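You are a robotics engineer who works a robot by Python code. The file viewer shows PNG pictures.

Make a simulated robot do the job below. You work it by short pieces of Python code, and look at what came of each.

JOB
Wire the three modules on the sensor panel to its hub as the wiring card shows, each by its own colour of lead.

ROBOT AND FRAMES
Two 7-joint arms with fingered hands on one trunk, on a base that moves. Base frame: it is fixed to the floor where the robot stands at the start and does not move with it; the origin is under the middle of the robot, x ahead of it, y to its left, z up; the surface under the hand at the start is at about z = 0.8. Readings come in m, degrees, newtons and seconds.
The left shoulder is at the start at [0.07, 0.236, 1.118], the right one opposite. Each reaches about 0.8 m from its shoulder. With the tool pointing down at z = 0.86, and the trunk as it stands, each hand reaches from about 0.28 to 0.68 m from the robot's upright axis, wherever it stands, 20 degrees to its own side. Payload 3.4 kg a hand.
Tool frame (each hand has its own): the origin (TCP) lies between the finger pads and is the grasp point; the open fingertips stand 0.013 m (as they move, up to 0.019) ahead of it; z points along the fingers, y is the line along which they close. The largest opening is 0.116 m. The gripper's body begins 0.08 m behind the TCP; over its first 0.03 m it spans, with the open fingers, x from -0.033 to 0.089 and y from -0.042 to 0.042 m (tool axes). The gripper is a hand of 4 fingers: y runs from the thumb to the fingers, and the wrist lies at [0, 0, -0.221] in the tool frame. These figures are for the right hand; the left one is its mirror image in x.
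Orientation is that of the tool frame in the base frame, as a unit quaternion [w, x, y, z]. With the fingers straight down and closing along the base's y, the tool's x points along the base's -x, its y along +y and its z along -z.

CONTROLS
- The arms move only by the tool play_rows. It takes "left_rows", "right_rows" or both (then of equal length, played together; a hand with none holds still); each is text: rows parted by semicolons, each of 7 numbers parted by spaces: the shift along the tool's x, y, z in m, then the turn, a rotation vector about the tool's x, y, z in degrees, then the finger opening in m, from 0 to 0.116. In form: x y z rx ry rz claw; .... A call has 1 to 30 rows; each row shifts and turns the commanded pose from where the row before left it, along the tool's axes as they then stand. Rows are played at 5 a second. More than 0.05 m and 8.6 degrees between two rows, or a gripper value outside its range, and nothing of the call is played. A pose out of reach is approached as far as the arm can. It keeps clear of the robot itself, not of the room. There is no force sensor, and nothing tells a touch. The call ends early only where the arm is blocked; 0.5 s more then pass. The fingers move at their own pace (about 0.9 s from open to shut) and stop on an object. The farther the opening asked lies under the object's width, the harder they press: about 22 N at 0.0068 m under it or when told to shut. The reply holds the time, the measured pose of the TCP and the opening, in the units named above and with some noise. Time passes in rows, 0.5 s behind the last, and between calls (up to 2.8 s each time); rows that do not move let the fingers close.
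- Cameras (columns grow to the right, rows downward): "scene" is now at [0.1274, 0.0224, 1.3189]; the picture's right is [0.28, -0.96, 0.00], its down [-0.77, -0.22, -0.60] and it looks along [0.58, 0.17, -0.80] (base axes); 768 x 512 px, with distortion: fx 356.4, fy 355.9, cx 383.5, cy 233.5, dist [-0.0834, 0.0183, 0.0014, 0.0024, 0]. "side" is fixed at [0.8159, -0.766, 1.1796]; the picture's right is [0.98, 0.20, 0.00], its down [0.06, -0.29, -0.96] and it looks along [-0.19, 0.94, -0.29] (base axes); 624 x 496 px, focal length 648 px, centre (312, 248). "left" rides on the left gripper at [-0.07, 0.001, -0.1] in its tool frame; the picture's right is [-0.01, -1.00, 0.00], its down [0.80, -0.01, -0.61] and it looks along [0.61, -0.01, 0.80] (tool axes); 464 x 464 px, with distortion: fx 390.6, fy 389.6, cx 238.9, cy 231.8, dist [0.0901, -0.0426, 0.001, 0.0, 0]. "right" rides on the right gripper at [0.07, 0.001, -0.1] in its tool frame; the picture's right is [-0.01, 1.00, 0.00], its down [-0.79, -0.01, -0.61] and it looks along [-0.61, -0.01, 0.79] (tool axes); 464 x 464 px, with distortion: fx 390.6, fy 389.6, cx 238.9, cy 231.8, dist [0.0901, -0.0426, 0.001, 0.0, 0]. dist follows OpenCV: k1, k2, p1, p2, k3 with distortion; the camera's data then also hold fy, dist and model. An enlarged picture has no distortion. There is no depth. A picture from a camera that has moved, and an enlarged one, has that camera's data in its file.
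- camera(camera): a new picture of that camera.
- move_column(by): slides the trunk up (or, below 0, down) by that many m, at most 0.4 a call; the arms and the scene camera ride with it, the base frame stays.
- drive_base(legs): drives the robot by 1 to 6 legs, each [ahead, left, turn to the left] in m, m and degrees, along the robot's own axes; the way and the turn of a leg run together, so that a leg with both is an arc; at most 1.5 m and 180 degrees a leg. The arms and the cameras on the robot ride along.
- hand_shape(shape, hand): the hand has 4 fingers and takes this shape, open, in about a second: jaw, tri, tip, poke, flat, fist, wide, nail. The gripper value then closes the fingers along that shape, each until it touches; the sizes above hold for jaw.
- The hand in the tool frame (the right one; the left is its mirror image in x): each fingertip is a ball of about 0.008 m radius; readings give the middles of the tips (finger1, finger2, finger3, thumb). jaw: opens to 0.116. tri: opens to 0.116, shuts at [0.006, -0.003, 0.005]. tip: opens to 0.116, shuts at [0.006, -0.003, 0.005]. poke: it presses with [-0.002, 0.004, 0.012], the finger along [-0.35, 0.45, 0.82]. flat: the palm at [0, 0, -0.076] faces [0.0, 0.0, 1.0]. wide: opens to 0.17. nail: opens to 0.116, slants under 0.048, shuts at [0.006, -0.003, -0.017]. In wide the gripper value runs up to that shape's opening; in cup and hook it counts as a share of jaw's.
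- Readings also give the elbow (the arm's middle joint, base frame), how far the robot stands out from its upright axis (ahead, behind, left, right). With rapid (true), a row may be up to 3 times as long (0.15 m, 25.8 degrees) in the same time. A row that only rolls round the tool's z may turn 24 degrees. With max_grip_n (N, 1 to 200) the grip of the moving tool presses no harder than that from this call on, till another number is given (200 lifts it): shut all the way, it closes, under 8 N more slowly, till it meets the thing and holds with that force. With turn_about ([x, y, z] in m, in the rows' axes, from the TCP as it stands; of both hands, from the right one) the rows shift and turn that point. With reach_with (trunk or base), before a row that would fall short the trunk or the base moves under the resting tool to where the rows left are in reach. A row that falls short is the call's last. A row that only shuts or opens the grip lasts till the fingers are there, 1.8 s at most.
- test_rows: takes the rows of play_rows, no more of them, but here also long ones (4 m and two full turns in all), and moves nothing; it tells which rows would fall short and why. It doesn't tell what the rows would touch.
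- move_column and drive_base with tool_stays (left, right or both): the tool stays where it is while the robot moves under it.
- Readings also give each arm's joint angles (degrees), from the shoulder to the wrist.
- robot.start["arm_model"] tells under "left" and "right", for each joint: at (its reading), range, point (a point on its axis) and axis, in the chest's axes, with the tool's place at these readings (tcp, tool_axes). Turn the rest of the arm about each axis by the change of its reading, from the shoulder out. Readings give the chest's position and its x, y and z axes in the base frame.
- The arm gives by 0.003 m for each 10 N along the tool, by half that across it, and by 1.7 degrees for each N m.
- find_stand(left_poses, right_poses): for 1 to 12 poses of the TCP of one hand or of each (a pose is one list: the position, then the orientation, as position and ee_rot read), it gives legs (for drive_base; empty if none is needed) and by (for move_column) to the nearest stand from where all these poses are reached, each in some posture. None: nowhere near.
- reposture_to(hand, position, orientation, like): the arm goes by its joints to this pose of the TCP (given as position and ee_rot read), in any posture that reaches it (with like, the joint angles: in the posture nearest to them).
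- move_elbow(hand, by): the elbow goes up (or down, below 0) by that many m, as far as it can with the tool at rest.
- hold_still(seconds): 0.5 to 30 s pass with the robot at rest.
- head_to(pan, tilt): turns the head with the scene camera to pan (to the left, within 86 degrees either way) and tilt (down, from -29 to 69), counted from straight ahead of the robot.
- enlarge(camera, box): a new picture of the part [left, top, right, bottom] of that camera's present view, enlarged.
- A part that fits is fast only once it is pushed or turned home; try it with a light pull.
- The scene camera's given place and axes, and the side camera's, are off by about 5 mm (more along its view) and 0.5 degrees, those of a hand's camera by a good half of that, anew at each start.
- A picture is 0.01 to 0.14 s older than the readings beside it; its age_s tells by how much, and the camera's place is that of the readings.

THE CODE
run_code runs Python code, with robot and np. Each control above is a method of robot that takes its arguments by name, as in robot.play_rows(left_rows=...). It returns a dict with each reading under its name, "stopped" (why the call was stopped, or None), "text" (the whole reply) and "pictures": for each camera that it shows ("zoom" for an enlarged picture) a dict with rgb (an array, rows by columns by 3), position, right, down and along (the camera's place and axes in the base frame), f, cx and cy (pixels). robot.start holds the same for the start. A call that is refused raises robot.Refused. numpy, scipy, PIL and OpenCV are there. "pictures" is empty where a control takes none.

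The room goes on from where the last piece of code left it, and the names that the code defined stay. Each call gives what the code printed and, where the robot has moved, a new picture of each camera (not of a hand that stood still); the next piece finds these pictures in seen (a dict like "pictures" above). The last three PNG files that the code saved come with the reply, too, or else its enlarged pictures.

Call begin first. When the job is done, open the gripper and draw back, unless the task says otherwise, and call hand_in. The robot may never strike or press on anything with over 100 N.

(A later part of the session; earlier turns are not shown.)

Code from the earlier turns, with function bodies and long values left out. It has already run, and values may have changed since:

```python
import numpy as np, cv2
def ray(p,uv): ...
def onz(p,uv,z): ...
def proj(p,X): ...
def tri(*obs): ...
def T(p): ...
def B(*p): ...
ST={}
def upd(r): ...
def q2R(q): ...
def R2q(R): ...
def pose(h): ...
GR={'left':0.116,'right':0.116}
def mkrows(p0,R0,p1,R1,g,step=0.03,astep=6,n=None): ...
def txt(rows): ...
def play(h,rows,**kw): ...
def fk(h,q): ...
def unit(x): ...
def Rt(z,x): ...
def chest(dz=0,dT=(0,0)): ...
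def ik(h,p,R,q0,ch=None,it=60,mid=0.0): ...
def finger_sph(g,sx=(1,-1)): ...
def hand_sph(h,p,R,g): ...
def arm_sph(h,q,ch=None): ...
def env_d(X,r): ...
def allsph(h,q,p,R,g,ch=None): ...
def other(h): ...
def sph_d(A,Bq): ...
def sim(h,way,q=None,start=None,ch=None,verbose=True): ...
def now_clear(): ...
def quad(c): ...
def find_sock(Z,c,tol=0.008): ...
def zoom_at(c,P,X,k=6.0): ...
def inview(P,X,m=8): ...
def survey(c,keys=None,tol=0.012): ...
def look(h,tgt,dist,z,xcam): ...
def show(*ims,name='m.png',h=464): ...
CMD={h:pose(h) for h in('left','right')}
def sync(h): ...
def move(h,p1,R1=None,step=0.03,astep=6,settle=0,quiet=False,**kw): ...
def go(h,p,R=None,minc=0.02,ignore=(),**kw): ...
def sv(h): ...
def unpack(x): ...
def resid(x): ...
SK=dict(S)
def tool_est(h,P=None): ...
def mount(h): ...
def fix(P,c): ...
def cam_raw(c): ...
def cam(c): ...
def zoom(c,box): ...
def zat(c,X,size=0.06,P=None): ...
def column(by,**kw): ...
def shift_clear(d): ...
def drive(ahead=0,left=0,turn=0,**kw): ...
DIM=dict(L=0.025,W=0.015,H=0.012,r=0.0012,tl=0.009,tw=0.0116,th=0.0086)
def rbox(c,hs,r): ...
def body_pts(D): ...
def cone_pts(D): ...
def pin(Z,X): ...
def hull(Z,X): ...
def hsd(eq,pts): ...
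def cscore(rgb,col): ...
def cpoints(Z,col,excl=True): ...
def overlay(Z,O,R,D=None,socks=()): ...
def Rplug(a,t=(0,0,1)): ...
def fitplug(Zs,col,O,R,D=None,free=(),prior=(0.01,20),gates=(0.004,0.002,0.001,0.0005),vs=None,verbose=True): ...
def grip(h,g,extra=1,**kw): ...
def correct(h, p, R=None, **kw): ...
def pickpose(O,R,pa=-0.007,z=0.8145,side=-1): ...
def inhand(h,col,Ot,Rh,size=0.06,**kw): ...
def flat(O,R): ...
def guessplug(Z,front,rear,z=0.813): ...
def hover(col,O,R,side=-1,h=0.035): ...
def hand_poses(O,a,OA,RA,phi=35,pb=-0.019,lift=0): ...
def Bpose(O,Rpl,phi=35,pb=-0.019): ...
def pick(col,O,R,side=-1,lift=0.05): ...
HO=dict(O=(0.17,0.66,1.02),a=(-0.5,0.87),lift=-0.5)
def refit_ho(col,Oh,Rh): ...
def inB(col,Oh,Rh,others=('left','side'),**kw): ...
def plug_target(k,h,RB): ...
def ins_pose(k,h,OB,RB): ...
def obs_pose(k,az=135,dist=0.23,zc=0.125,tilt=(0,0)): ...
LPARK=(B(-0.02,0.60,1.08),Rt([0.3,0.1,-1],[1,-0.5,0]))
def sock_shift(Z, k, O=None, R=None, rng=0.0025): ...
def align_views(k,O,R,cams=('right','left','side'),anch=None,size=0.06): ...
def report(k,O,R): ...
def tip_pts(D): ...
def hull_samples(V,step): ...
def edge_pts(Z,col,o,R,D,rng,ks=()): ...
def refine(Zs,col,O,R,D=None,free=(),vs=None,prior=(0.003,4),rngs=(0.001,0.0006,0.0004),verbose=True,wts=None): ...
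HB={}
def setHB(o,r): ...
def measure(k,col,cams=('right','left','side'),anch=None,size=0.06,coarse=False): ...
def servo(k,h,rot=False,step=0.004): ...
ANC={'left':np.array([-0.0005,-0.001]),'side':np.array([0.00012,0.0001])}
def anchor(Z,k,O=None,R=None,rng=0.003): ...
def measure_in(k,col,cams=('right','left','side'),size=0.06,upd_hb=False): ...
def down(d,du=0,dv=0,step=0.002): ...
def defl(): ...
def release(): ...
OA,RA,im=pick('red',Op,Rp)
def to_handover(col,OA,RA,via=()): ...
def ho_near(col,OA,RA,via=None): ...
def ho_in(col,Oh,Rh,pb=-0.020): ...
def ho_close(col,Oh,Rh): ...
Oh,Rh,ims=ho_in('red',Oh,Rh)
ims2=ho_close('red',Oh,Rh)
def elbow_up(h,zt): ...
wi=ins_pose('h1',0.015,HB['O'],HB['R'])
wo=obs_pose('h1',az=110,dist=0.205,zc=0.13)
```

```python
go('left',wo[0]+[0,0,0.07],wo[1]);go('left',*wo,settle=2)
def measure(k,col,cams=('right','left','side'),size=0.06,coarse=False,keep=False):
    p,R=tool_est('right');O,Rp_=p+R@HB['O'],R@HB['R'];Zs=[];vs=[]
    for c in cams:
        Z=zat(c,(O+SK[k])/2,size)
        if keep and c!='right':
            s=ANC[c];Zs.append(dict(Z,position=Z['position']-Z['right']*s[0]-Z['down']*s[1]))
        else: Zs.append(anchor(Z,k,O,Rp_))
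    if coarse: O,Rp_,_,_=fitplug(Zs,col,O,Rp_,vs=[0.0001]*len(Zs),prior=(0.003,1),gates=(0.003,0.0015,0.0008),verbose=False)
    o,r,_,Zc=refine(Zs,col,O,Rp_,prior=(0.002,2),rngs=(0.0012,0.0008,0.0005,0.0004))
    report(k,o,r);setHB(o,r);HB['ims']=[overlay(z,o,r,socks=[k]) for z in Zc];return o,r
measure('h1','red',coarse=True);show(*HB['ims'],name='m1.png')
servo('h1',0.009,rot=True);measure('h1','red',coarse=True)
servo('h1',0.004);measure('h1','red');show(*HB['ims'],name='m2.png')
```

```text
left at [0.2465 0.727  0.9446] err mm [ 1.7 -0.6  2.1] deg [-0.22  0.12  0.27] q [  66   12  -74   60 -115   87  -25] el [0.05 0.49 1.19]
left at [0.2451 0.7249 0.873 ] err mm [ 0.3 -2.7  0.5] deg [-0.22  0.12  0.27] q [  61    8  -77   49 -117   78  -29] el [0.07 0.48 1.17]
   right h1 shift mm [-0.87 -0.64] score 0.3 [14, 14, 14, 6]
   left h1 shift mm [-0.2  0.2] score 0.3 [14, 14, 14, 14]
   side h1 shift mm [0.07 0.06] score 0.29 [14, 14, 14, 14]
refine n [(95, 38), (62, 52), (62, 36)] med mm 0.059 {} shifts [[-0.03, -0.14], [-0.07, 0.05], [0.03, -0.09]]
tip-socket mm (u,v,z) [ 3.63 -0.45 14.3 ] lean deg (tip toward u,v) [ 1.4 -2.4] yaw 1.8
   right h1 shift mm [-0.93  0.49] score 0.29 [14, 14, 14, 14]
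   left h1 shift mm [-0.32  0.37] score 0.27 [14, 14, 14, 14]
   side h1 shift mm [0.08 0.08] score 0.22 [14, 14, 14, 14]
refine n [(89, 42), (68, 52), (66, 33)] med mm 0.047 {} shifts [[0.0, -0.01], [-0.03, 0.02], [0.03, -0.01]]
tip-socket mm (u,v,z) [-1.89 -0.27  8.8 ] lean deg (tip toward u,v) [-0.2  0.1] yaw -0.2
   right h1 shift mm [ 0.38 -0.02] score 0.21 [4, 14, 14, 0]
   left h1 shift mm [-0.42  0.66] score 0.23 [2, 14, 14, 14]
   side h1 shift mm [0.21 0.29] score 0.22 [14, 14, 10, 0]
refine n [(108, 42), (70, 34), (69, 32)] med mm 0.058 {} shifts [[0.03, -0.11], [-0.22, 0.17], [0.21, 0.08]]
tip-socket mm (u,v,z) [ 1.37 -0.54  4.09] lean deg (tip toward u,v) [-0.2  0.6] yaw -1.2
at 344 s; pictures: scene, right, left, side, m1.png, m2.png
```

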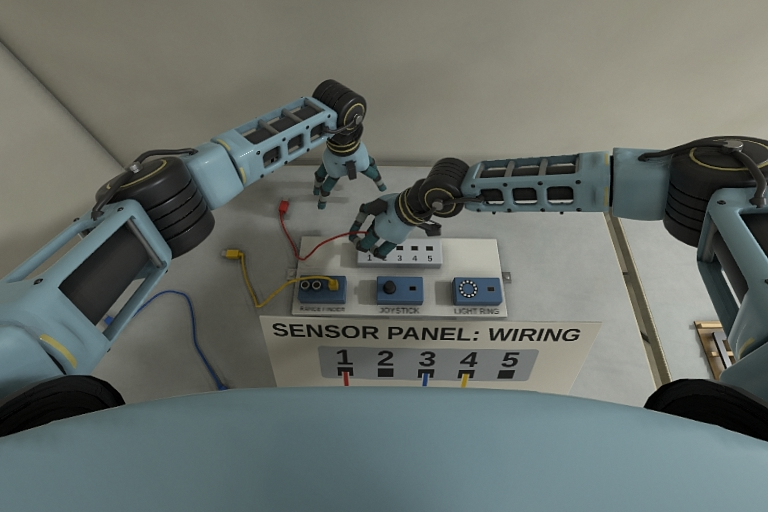

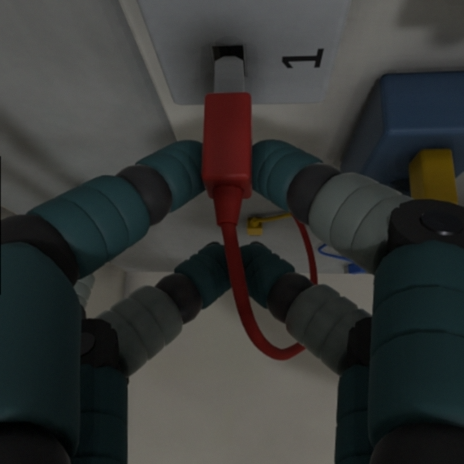

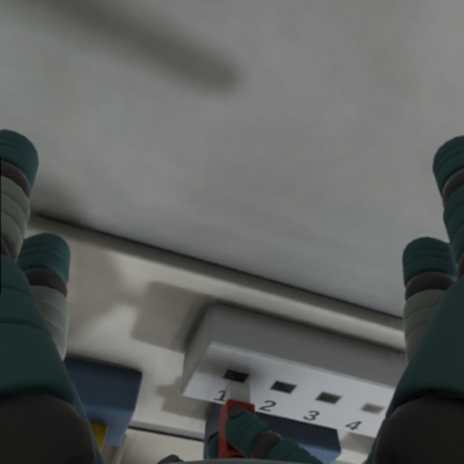

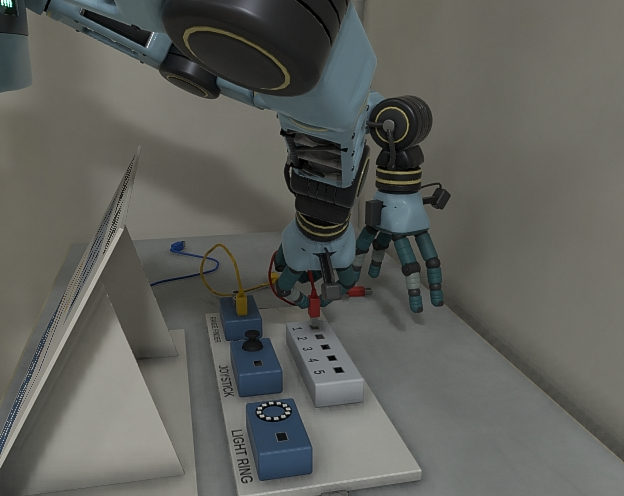

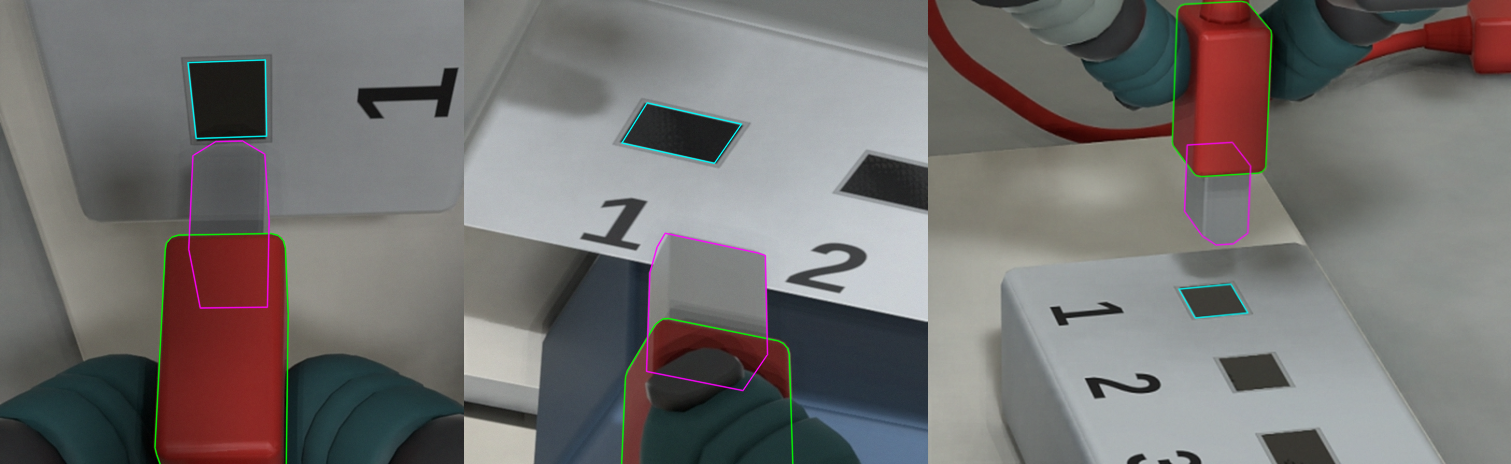

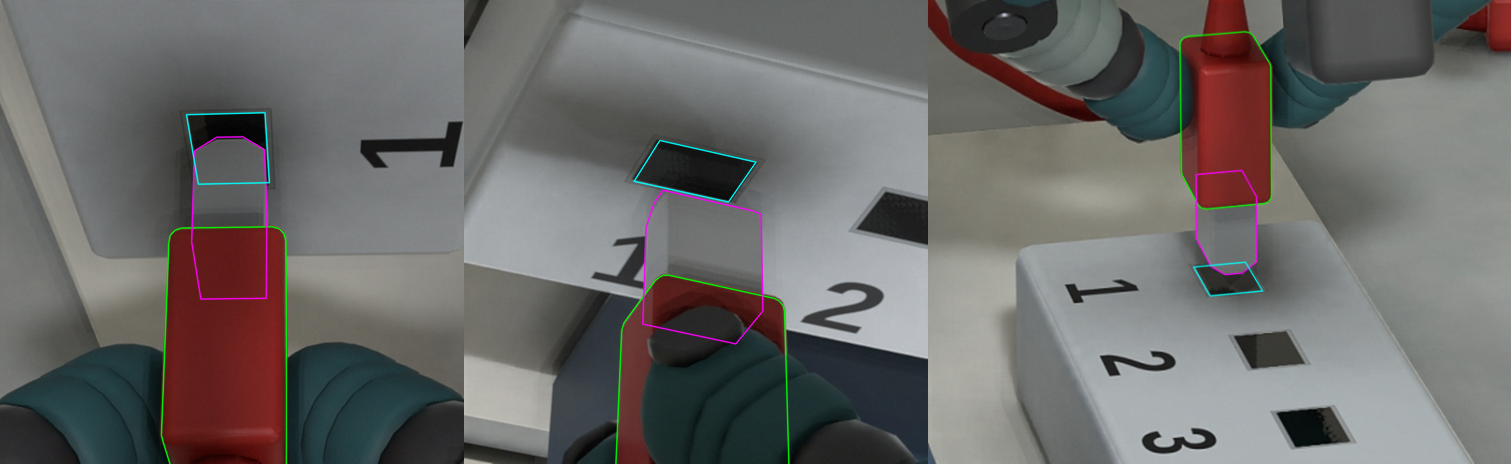

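```python
def err_of(k): return T(HB['o']+HB['r'][:,0]*DIM['tl']-SK[k])
def nudge(k,h,gain=0.55):
    e=err_of(k);move('right',CMD['right'][0]+B(-gain*e[0],-gain*e[1],h-e[2]),step=0.002,settle=2,quiet=True)
def centre(k,col,h=0.0015,n=5,**kw):
    for i in range(n):
        nudge(k,h);measure(k,col,keep=True,**kw);e=err_of(k)
        if abs(e[0])<0.0003 and abs(e[1])<0.0007 and e[2]<h+0.001:return True
    return False
print(centre('h1','red'));show(*HB['ims'])
```

```text
right h1 shift mm [-0.17  0.14] score 0.28 [5, 14, 4, 0]
refine n [(108, 40), (72, 48), (67, 32)] med mm 0.056 {} shifts [[-0.01, -0.11], [-0.1, 0.03], [0.07, -0.07]]
tip-socket mm (u,v,z) [ 0.3  -0.5   1.78] lean deg (tip toward u,v) [-0.3  0.8] yaw -1.3
   right h1 shift mm [-1.27  0.18] score 0.29 [14, 14, 2, 1]
refine n [(109, 40), (73, 45), (66, 32)] med mm 0.065 {} shifts [[-0.01, -0.12], [-0.12, 0.05], [0.06, -0.06]]
tip-socket mm (u,v,z) [-0.52 -0.13  1.02] lean deg (tip toward u,v) [-0.3  0.8] yaw -1.4
   right h1 shift mm [-1.34  0.19] score 0.29 [4, 14, 4, 0]
refine n [(109, 40), (72, 48), (66, 31)] med mm 0.055 {} shifts [[-0.03, -0.13], [-0.12, 0.05], [0.06, -0.06]]
tip-socket mm (u,v,z) [-0.51 -0.21  1.04] lean deg (tip toward u,v) [-0.3  0.9] yaw -1.3
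   right h1 shift mm [-1.29  0.19] score 0.3 [13, 14, 3, 0]
refine n [(108, 40), (73, 46), (68, 32)] med mm 0.061 {} shifts [[-0.02, -0.13], [-0.12, 0.05], [0.06, -0.06]]
tip-socket mm (u,v,z) [-0.22  0.17  1.39] lean deg (tip toward u,v) [-0.3  0.9] yaw -1.3
True
at 347 s; pictures: scene, side, m.png
```

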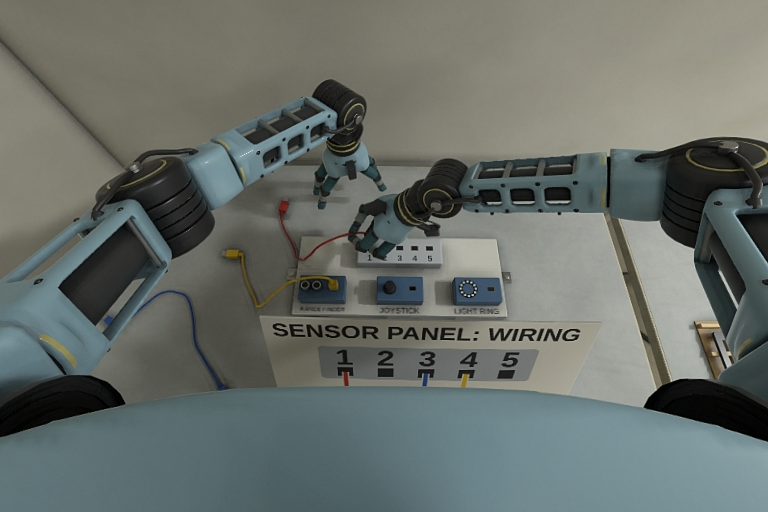

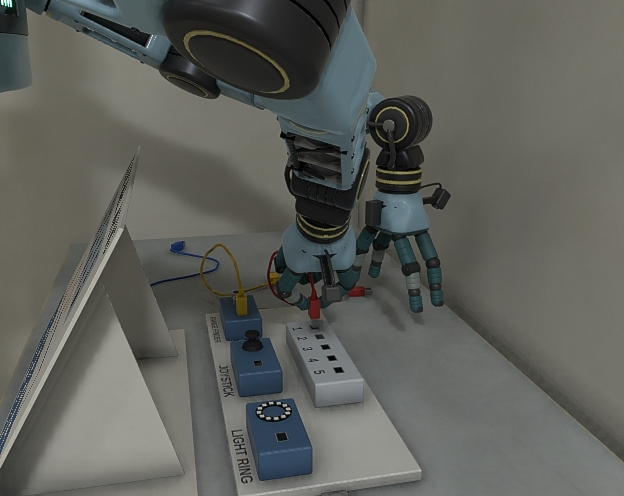

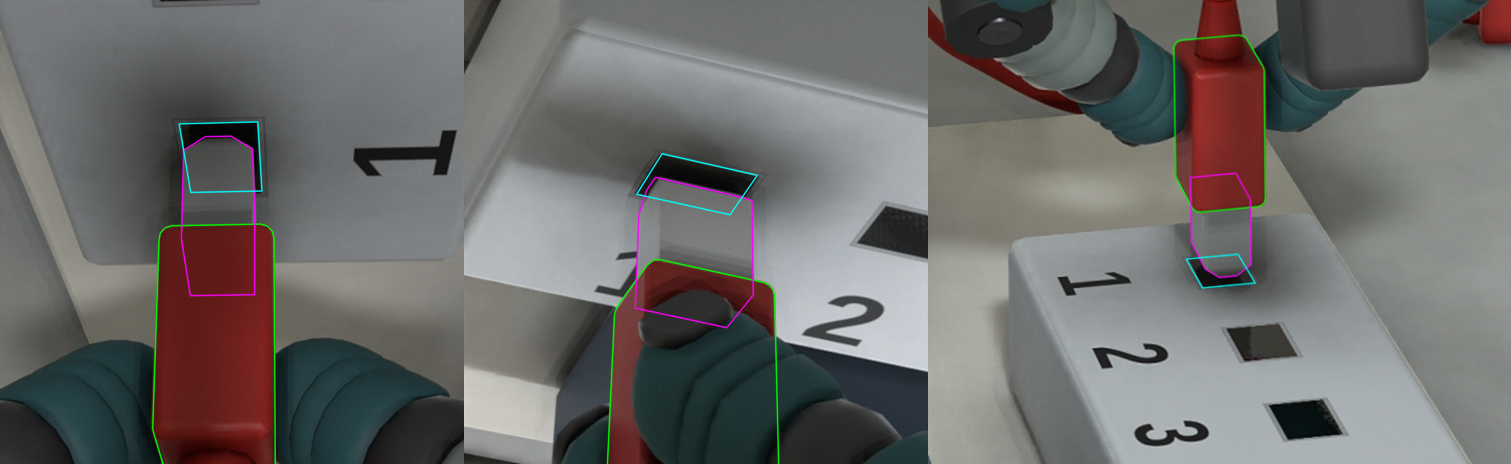

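```python
def push_home(k,col,**kw):
    z0=err_of(k)[2];cz0=CMD['right'][0][2]
    down(0.0045,du=0.0001);measure_in(k,col,**kw)
    if err_of(k)[2]>-0.0015: print('NOT ENTERED');return False
    for i in range(8):
        e=err_of(k);lag=(cz0-CMD['right'][0][2])-(z0-e[2]);print('  lag mm',round(lag*1000,1))
        if e[2]<-0.0125: return True
        if lag>0.008: print('STUCK');return False
        lean=T(HB['r'][:,0])
        down(0.003,du=(0.0012 if e[2]<-0.005 else 0.0002)+np.clip(0.02*lean[0],-0.001,0.001),dv=np.clip(0.015*lean[1],-0.0005,0.0005));measure_in(k,col,**kw)
    return False
ok=push_home('h1','red');print(ok);show(*HB['ims'])
```

```text
refine n [(118, 3), (22, 16), (67, 2)] med mm 0.073 {} shifts [[0.3, 0.3], [-0.01, -0.32], [-0.02, -0.03]]
tip-socket mm (u,v,z) [-0.99  0.37 -2.06] lean deg (tip toward u,v) [-0.4  0.6] yaw -1.4
  slip in hand mm [-0.4  0.9  0.4] cmd-meas mm [-0.7 -0.   0.7]
  lag mm 1.0
refine n [(112, 2), (82, 20), (68, 2)] med mm 0.071 {} shifts [[0.28, -0.01], [-0.25, 0.05], [0.04, 0.01]]
tip-socket mm (u,v,z) [-0.37  0.3  -3.73] lean deg (tip toward u,v) [-1.9  1.6] yaw -1.1
  slip in hand mm [-1.   1.2  0.3] cmd-meas mm [-2.1  0.7 -0.7]
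  lag mm 2.4
refine n [(92, 0), (73, 19), (67, 2)] med mm 0.080 {} shifts [[0.01, 0.68], [-0.2, 0.07], [0.01, 0.03]]
tip-socket mm (u,v,z) [-0.66  0.34 -6.95] lean deg (tip toward u,v) [-0.2  0.1] yaw -1.8
  slip in hand mm [-1.1  1.1  1.6] cmd-meas mm [-2.1  0.7  0.8]
  lag mm 2.2
refine n [(94, 6), (77, 16), (66, 11)] med mm 0.061 {} shifts [[1.11, -0.05], [-0.16, 0.12], [0.03, 0.02]]
tip-socket mm (u,v,z) [-0.82  0.43 -8.02] lean deg (tip toward u,v) [-0.5  0.3] yaw -1.2
  slip in hand mm [-0.7  0.   0.7] cmd-meas mm [-0.5 -0.4 -2. ]
  lag mm 4.1
refine n [(106, 15), (77, 20), (63, 10)] med mm 0.070 {} shifts [[-0.01, -0.07], [-0.13, 0.12], [0.01, 0.01]]
tip-socket mm (u,v,z) [-0.91  0.53 -9.38] lean deg (tip toward u,v) [-1.3  0.3] yaw -1.6
  slip in hand mm [-0.3  1.   1.3] cmd-meas mm [ 0.8  0.6 -3.1]
  lag mm 5.7
refine n [(112, 13), (81, 19), (69, 11)] med mm 0.081 {} shifts [[0.09, 0.47], [-0.33, 0.35], [0.04, 0.05]]
tip-socket mm (u,v,z) [ -1.35   0.45 -12.82] lean deg (tip toward u,v) [-3.5  0.6] yaw -1.6
  slip in hand mm [-1.9  1.1  1. ] cmd-meas mm [-0.1  0.9 -2.9]
  lag mm 5.3
True
at 353 s; pictures: scene, right, side, m.png
```

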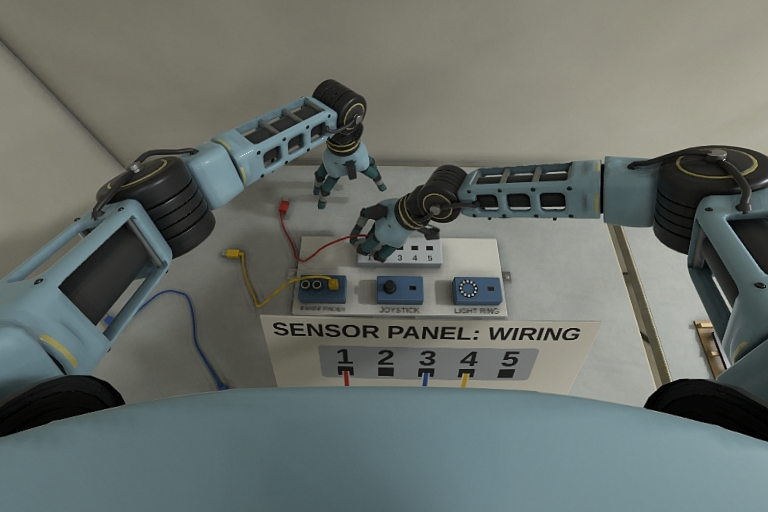

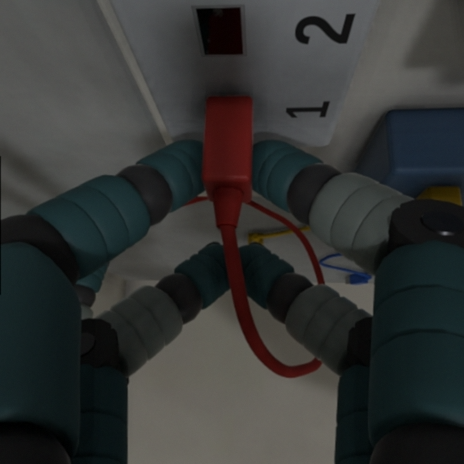

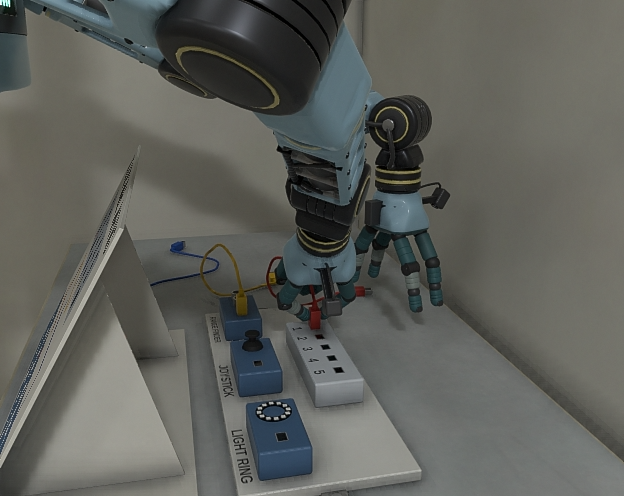

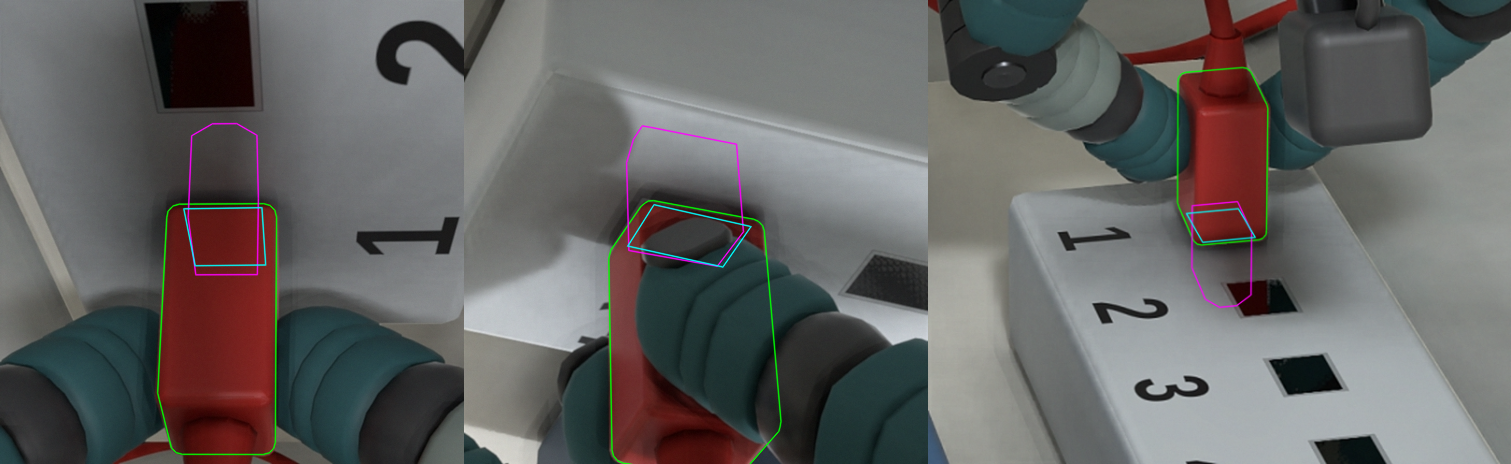

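```python
def seat(k,col,**kw):
    lean=T(HB['r'][:,0])
    down(0.001,du=np.clip(0.03*lean[0],-0.002,0.002));measure_in(k,col,**kw);d1=err_of(k)[2]
    down(-0.0075,du=-0.002);measure_in(k,col,**kw);d2=err_of(k)[2]
    down(0.0065,du=0.002);measure_in(k,col,**kw);d3=err_of(k)[2]
    print('depth pressed/pulled/pressed mm',np.round(np.array([d1,d2,d3])*1000,2));return d2<-0.0123 and d3<-0.0125
def release():
    down(-0.003,du=-0.0012);grip('right',0.04,extra=2)
    pc,Rc=CMD['right'];move('right',pc-Rc[:,2]*0.03,step=0.008);move('right',pc-Rc[:,2]*0.11,step=0.015)
ok=seat('h1','red');print(ok);im=HB['ims']
if ok:
    release()
    Z=zat('side',SK['h1']+[0,0,0.015],0.08);Z2=zat('left',SK['h1']+[0,0,0.01],0.06);show(Z,Z2)
    go('left',CMD['left'][0]+B(-0.02,-0.01,0.16))
    go('right',B(0.55,0.58,1.10))
```

```text
refine n [(106, 13), (73, 20), (67, 10)] med mm 0.073 {} shifts [[0.36, 0.68], [-0.26, 0.16], [0.03, 0.04]]
tip-socket mm (u,v,z) [ -1.03   0.44 -13.33] lean deg (tip toward u,v) [-1.2  0.6] yaw -1.5
  slip in hand mm [-0.7  0.6  2. ] cmd-meas mm [-0.5  0.4 -2.5]
refine n [(115, 13), (88, 20), (66, 10)] med mm 0.069 {} shifts [[0.09, 0.38], [-0.58, 0.31], [0.04, 0.06]]
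tip-socket mm (u,v,z) [ -0.71   0.29 -13.32] lean deg (tip toward u,v) [-0.5  0.6] yaw -1.5
  slip in hand mm [-0.6  1.1 -0.3] cmd-meas mm [-2.5  1.   2.8]
refine n [(111, 13), (80, 19), (66, 10)] med mm 0.086 {} shifts [[0.11, -0.37], [-0.6, 0.28], [0.04, 0.04]]
tip-socket mm (u,v,z) [ -1.04   0.4  -13.35] lean deg (tip toward u,v) [-0.9  0.6] yaw -1.5
  slip in hand mm [-0.1  0.7  0.9] cmd-meas mm [ 0.2  0.5 -2.6]
depth pressed/pulled/pressed mm [-13.33 -13.32 -13.35]
True
right width 0.0406 [[0.0195, 0.0288, 0.0045], [-0.0192, 0.0276, 0.0052], [-0.019, -0.0283, 0.0041], [0.0179, -0.0282, 0.0044]]
right at [0.2914 0.6012 0.8953] err mm [ 0.6 -0.4 -2.3] deg [-0.21  0.02 -0.09] q [  73   30 -110   95  -92   29   62] el [0.67 0.48 1.22]
right at [0.3404 0.5981 0.9597] err mm [ 1.7  0.2 -1.8] deg [-0.06 -0.02 -0.14] q [  81   44 -109  108  -87   34   59] el [0.72 0.45 1.26]
left at [0.2234 0.7211 1.0328] err mm [-1.3  3.5  0.3] deg [-0.11  0.12  0.27] q [  72   19  -70   72 -111   98  -22] el [0.01 0.5  1.23]
right at [0.5509 0.5802 1.0987] err mm [ 0.9  0.2 -1.3] deg [-0.02  0.13 -0.15] q [ 91  85 -95 118 -60  65  28] el [0.82 0.3  1.3 ]
at 367 s; pictures: scene, right, left, side, m.png
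```

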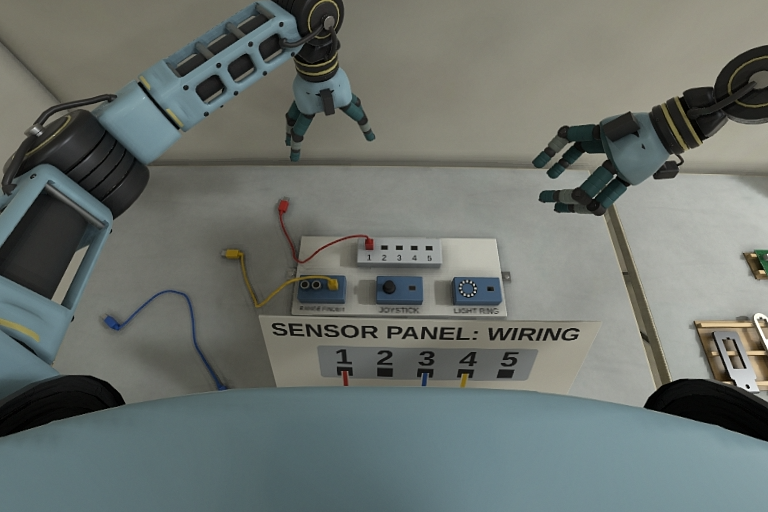

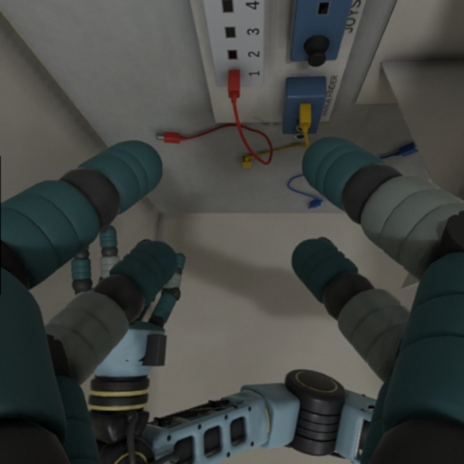

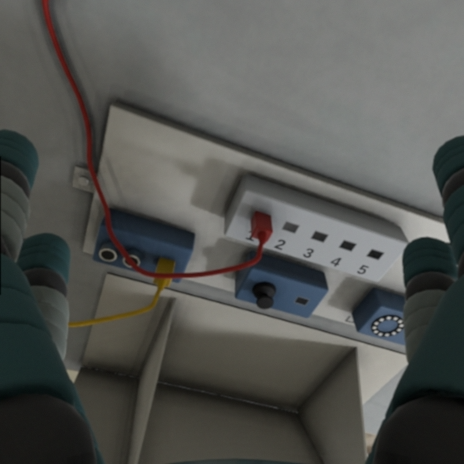

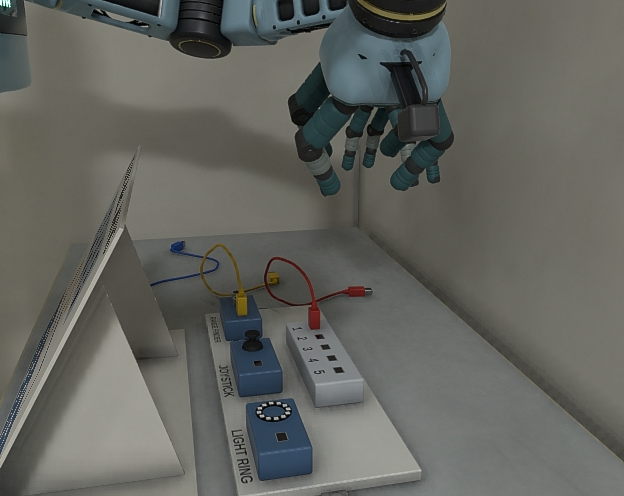

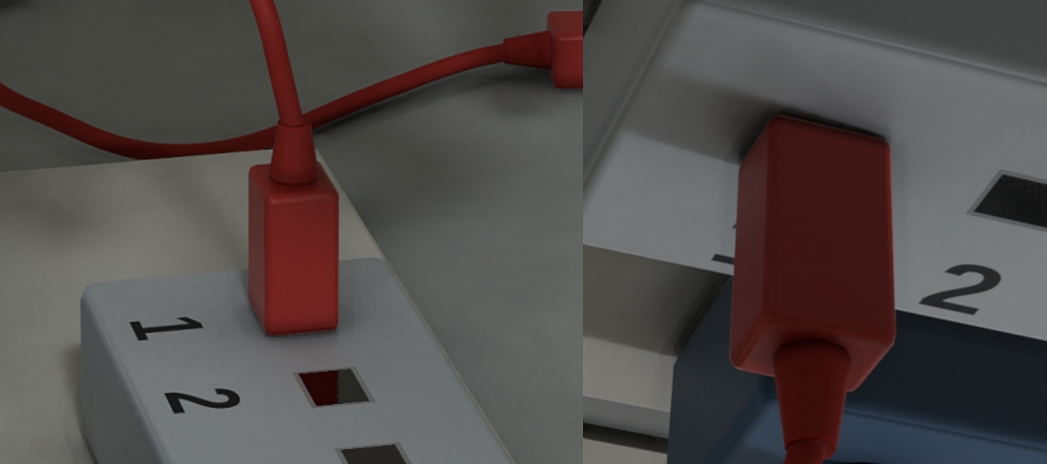

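```python
grip('left',0.032)
go('left',B(0.08,0.60,1.10),Rt([0,0,-1],[1,0,0]))
elbow_up('left',1.30)
drive(0.04)
Zy=zat('scene',B(0.085,0.74,0.807),0.12);Zs=zat('side',B(0.085,0.74,0.807),0.08);show(Zy,Zs,h=512)
```

```text
left width 0.0325 [[-0.019, 0.0237, 0.0055], [0.0198, 0.0237, 0.0039], [0.0192, -0.0238, 0.0048], [-0.0197, -0.0244, 0.0038]]
left at [0.0768 0.6012 1.1002] err mm [-3.2  1.2  0.2] deg [ 0.12 -0.19  0.19] q [ 68  59 -61 115 -96 104  52] el [-0.14  0.39  1.25]
elbow left None [-0.1468  0.3907  1.2944]
base None [0.3198 0.2131 1.3029] [0.3221, -0.2023, 24.6]
at 375 s; pictures: scene, right, left, side, m.png
```

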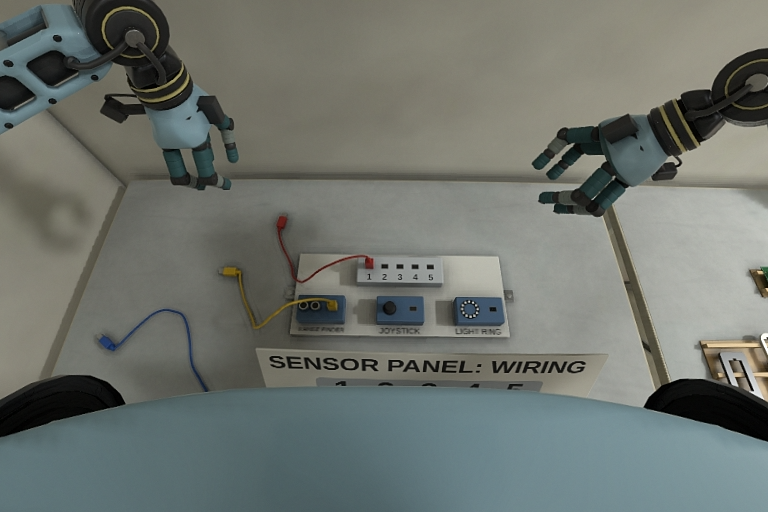

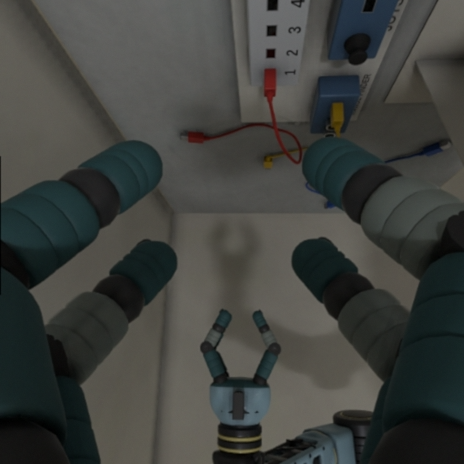

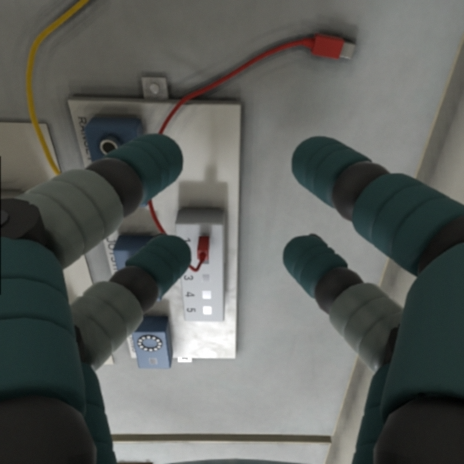

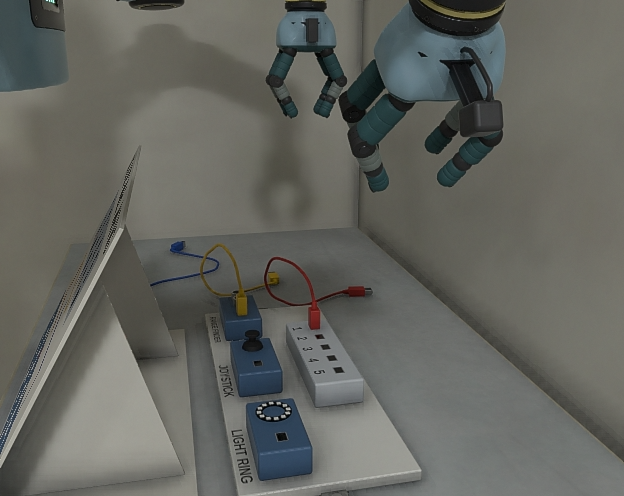

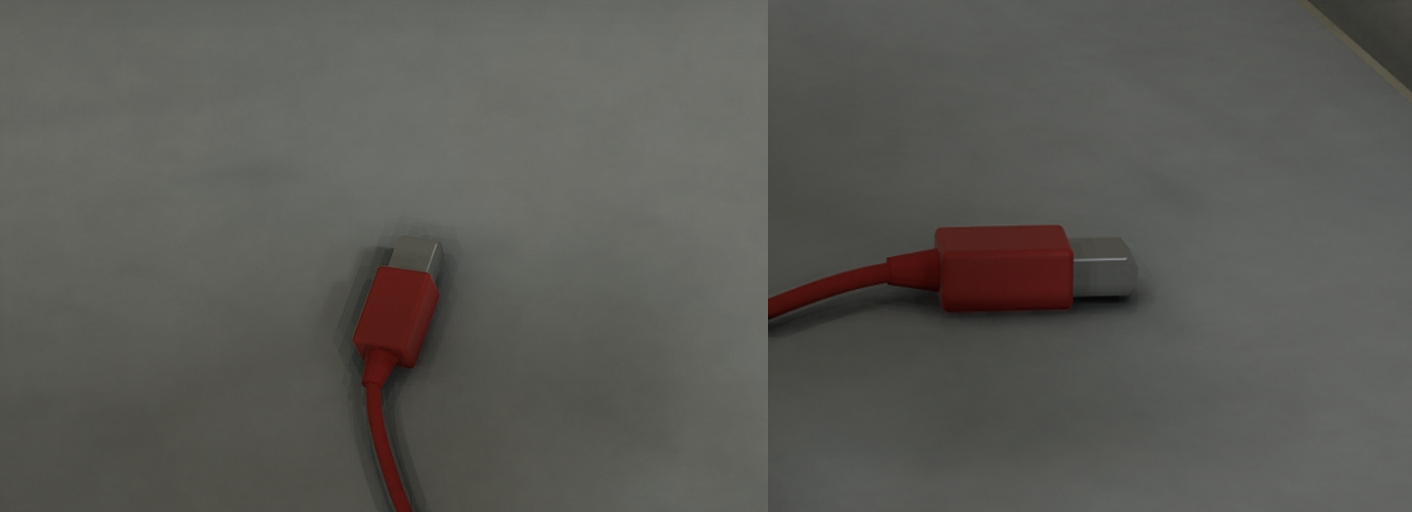

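```python
Op,Rp=guessplug(Zy,(404,270),(380,348))
Op,Rp,_,Zc=fitplug([Zy,Zs],'red',Op,Rp,vs=[0.0015,0.001]);print(T(Op),T(Rp[:,0]),T(Rp[:,2]))
im0=[overlay(z,Op,Rp) for z in Zc]
pg,Rg=pickpose(*flat(Op,Rp))
q,e,b=sim('left',[(pg+[0,0,0.18],Rg),(pg,Rg)]);assert e<0.003 and q[3]>25
go('left',pg+[0,0,0.18],Rg)
(Op,Rp),im=hover('red',*flat(Op,Rp));show(*im0,im);now_clear()
```

```text
fit n [125, 171] rms mm 0.090 {} shifts mm [[-2.1, 0.0], [0.6, 0.9]]
[0.0881 0.7348 0.8051] [ 0.1588  0.9873 -0.0005] [-0.0104  0.0022  0.9999]
sim left err 0.0000 q [  60.   28.  -91.   54. -104.   63.  111.] {'back': 0.062, 'lwall': 0.177, 'card': 0.151, 'table': 0.001, 'panel': 0.072, 'other': 0.352}
left at [0.0895 0.7489 0.9942] err mm [-0.6  2.3 -0.3] deg [-0.4  -0.12  0.14] q [  76   42  -84   81 -100   86  120] el [-0.08  0.5   1.25]
left at [0.0899 0.7473 0.8479] err mm [-0.1  0.7 -1.6] deg [-0.4  -0.12  0.14] q [  64   33  -90   65 -104   69  115] el [-0.04  0.5   1.19]
fit n [273] rms mm 0.067 {} shifts mm [[0.0, 0.0]]
plug [0.0902 0.7335 0.8067] a [0.16   0.9866 0.0315] t [-0.0129 -0.0298  0.9995]
left {'back': 0.06, 'lwall': 0.275, 'card': 0.162, 'table': 0.035, 'panel': 0.081}
right {'back': 0.184, 'lwall': 0.875, 'card': 0.159, 'table': 0.274, 'panel': 0.233}
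between 0.352
at 380 s; pictures: scene, left, side, m.png
```

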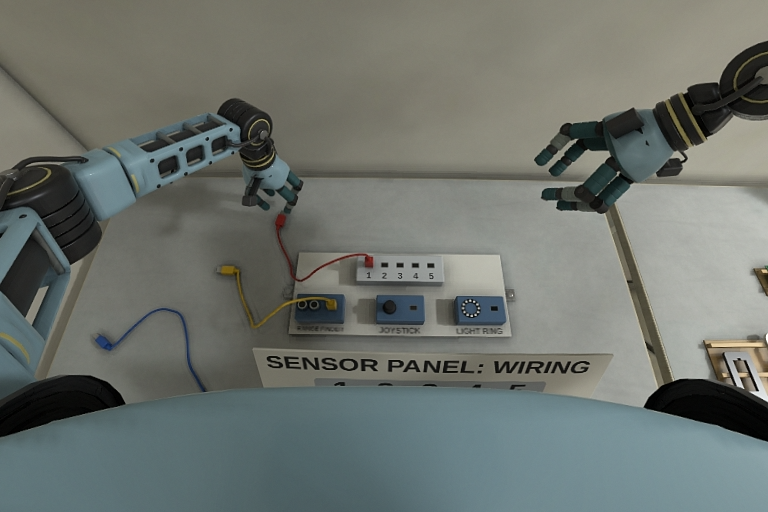

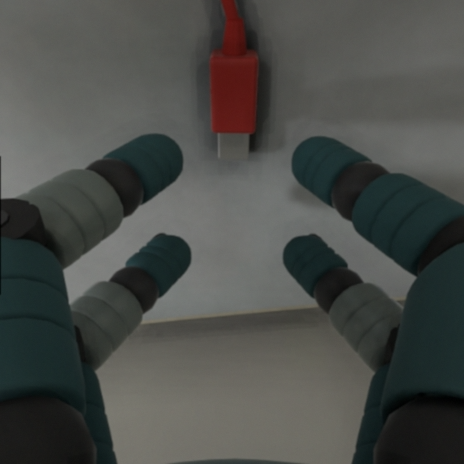

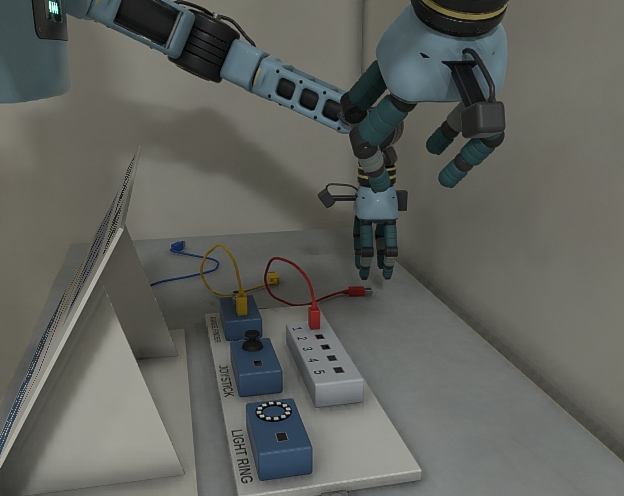

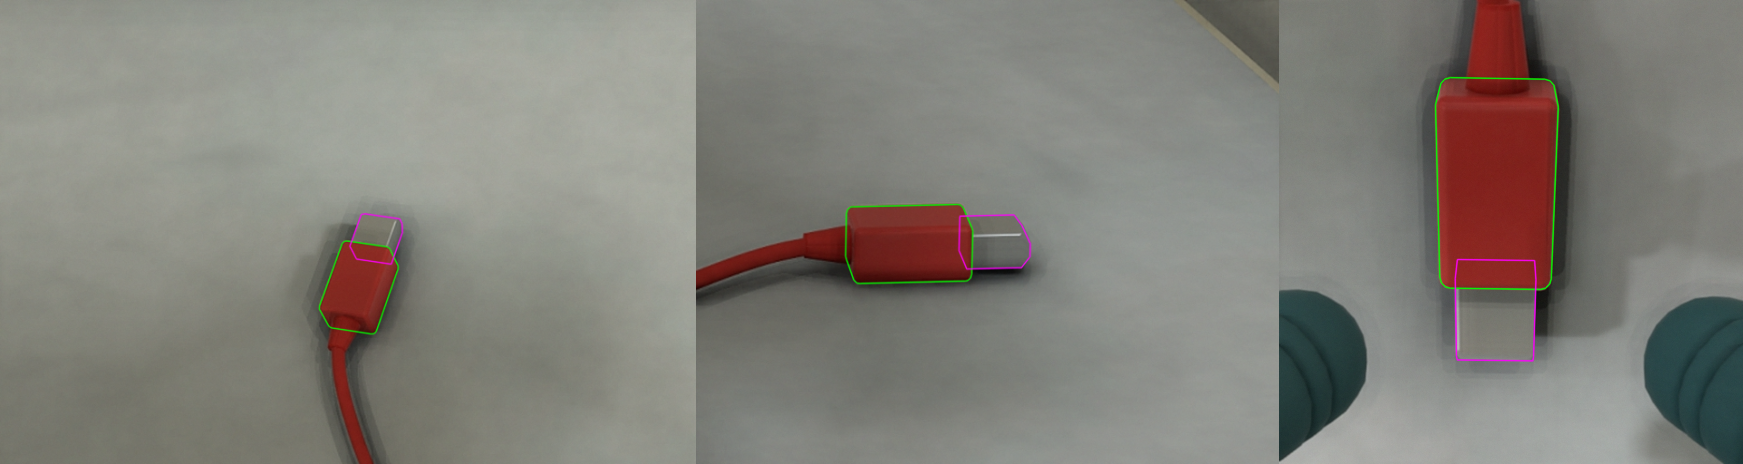

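```python
OA,RA,im=pick('red',Op,Rp);print(OA,RA[:,0],RA[:,2],ST['left_gripper_width'])
assert 0.011<ST['left_gripper_width']<0.017
HO=dict(O=(0.16,0.70,1.02),a=(-0.5,0.87),lift=-0.5)
to_handover('red',OA,RA,via=[(B(0.10,0.72,0.99),CMD['left'][1])])
print(T(ST['chest position']))
Oh,Rh=ho_near('red',OA,RA,via=[(B(0.42,0.64,1.16),Rt([-0.4,0.1,-1],[0.5,1,0.]))])
Oh,Rh,ims=refit_ho('red',Oh,Rh);show(*ims)
```

```text
left now [0.0911 0.7465 0.832 ] off mm [-1.   1.   1.5] deg [ 0.34  0.29 -0.34]
left now [0.0924 0.7463 0.8175] off mm [ 0.3  0.8 -1. ] deg None
left width 0.0146 [[-0.0191, 0.0136, 0.004], [0.0192, 0.0091, 0.0014], [0.0192, -0.0072, 0.0019], [-0.0187, -0.0156, 0.0038]]
left width 0.0139 [[-0.0192, 0.0114, 0.0046], [0.019, 0.0058, 0.001], [0.0188, -0.0052, 0.0003], [-0.0186, -0.0132, 0.0039]]
left at [0.0935 0.7463 0.8632] err mm [ 0.6  2.7 -2.1] deg [ 0.02  0.08 -0.08] q [  66   35  -90   70 -105   70  117] el [-0.05  0.5   1.19]
fit n [194] rms mm 0.056 {} shifts mm [[-0.0, -0.0]]
[-0.0101 -0.0007  0.0086] [ 0.9998 -0.003  -0.0195] [-0.0195 -0.0023 -0.9998] 0.0139
left at [0.1031 0.7225 0.991 ] err mm [3.1 2.5 1. ] deg [ 0.05  0.19 -0.1 ] q [  75   45  -84   91 -101   85  126] el [-0.09  0.48  1.24]
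left at [0.1498 0.7062 1.0147] err mm [ 1.8  2.1 -1.3] deg [-0.21  0.05  0.18] q [ 15  59 -45  92  -6  41  81] el [-0.14  0.34  1.14]
[0.32   0.2139 1.2924]
fit n [196] rms mm 0.056 {} shifts mm [[0.0, 0.0]]
[-0.0102 -0.0007  0.0088] [ 0.9988 -0.0018 -0.048 ] [-0.048   0.0053 -0.9988]
gap 0.0031
right width 0.0357 [[0.019, 0.0254, 0.0043], [-0.0182, 0.0255, 0.0043], [-0.0193, -0.025, 0.0037], [0.0178, -0.0263, 0.0039]]
right at [0.4206 0.6391 1.1603] err mm [ 0.6 -0.9  0.3] deg [-0.1  -0.04  0.21] q [ 99  55 -87 118 -76  75   0] el [0.76 0.46 1.33]
right at [0.1968 0.6475 1.0753] err mm [1.2 0.  0.9] deg [ 0.06  0.08 -0.2 ] q [  99    7 -101  103 -111   66  -18] el [0.56 0.56 1.33]
fit n [128, 184, 78] rms mm 0.110 {} shifts mm [[0.7, -0.4], [3.2, 1.8], [0.4, 4.1]]
moved mm [1.3 3.4 0.7] deg [ 0.6  2.  -0.7]
at 404 s; pictures: scene, right, left, side, m.png
```

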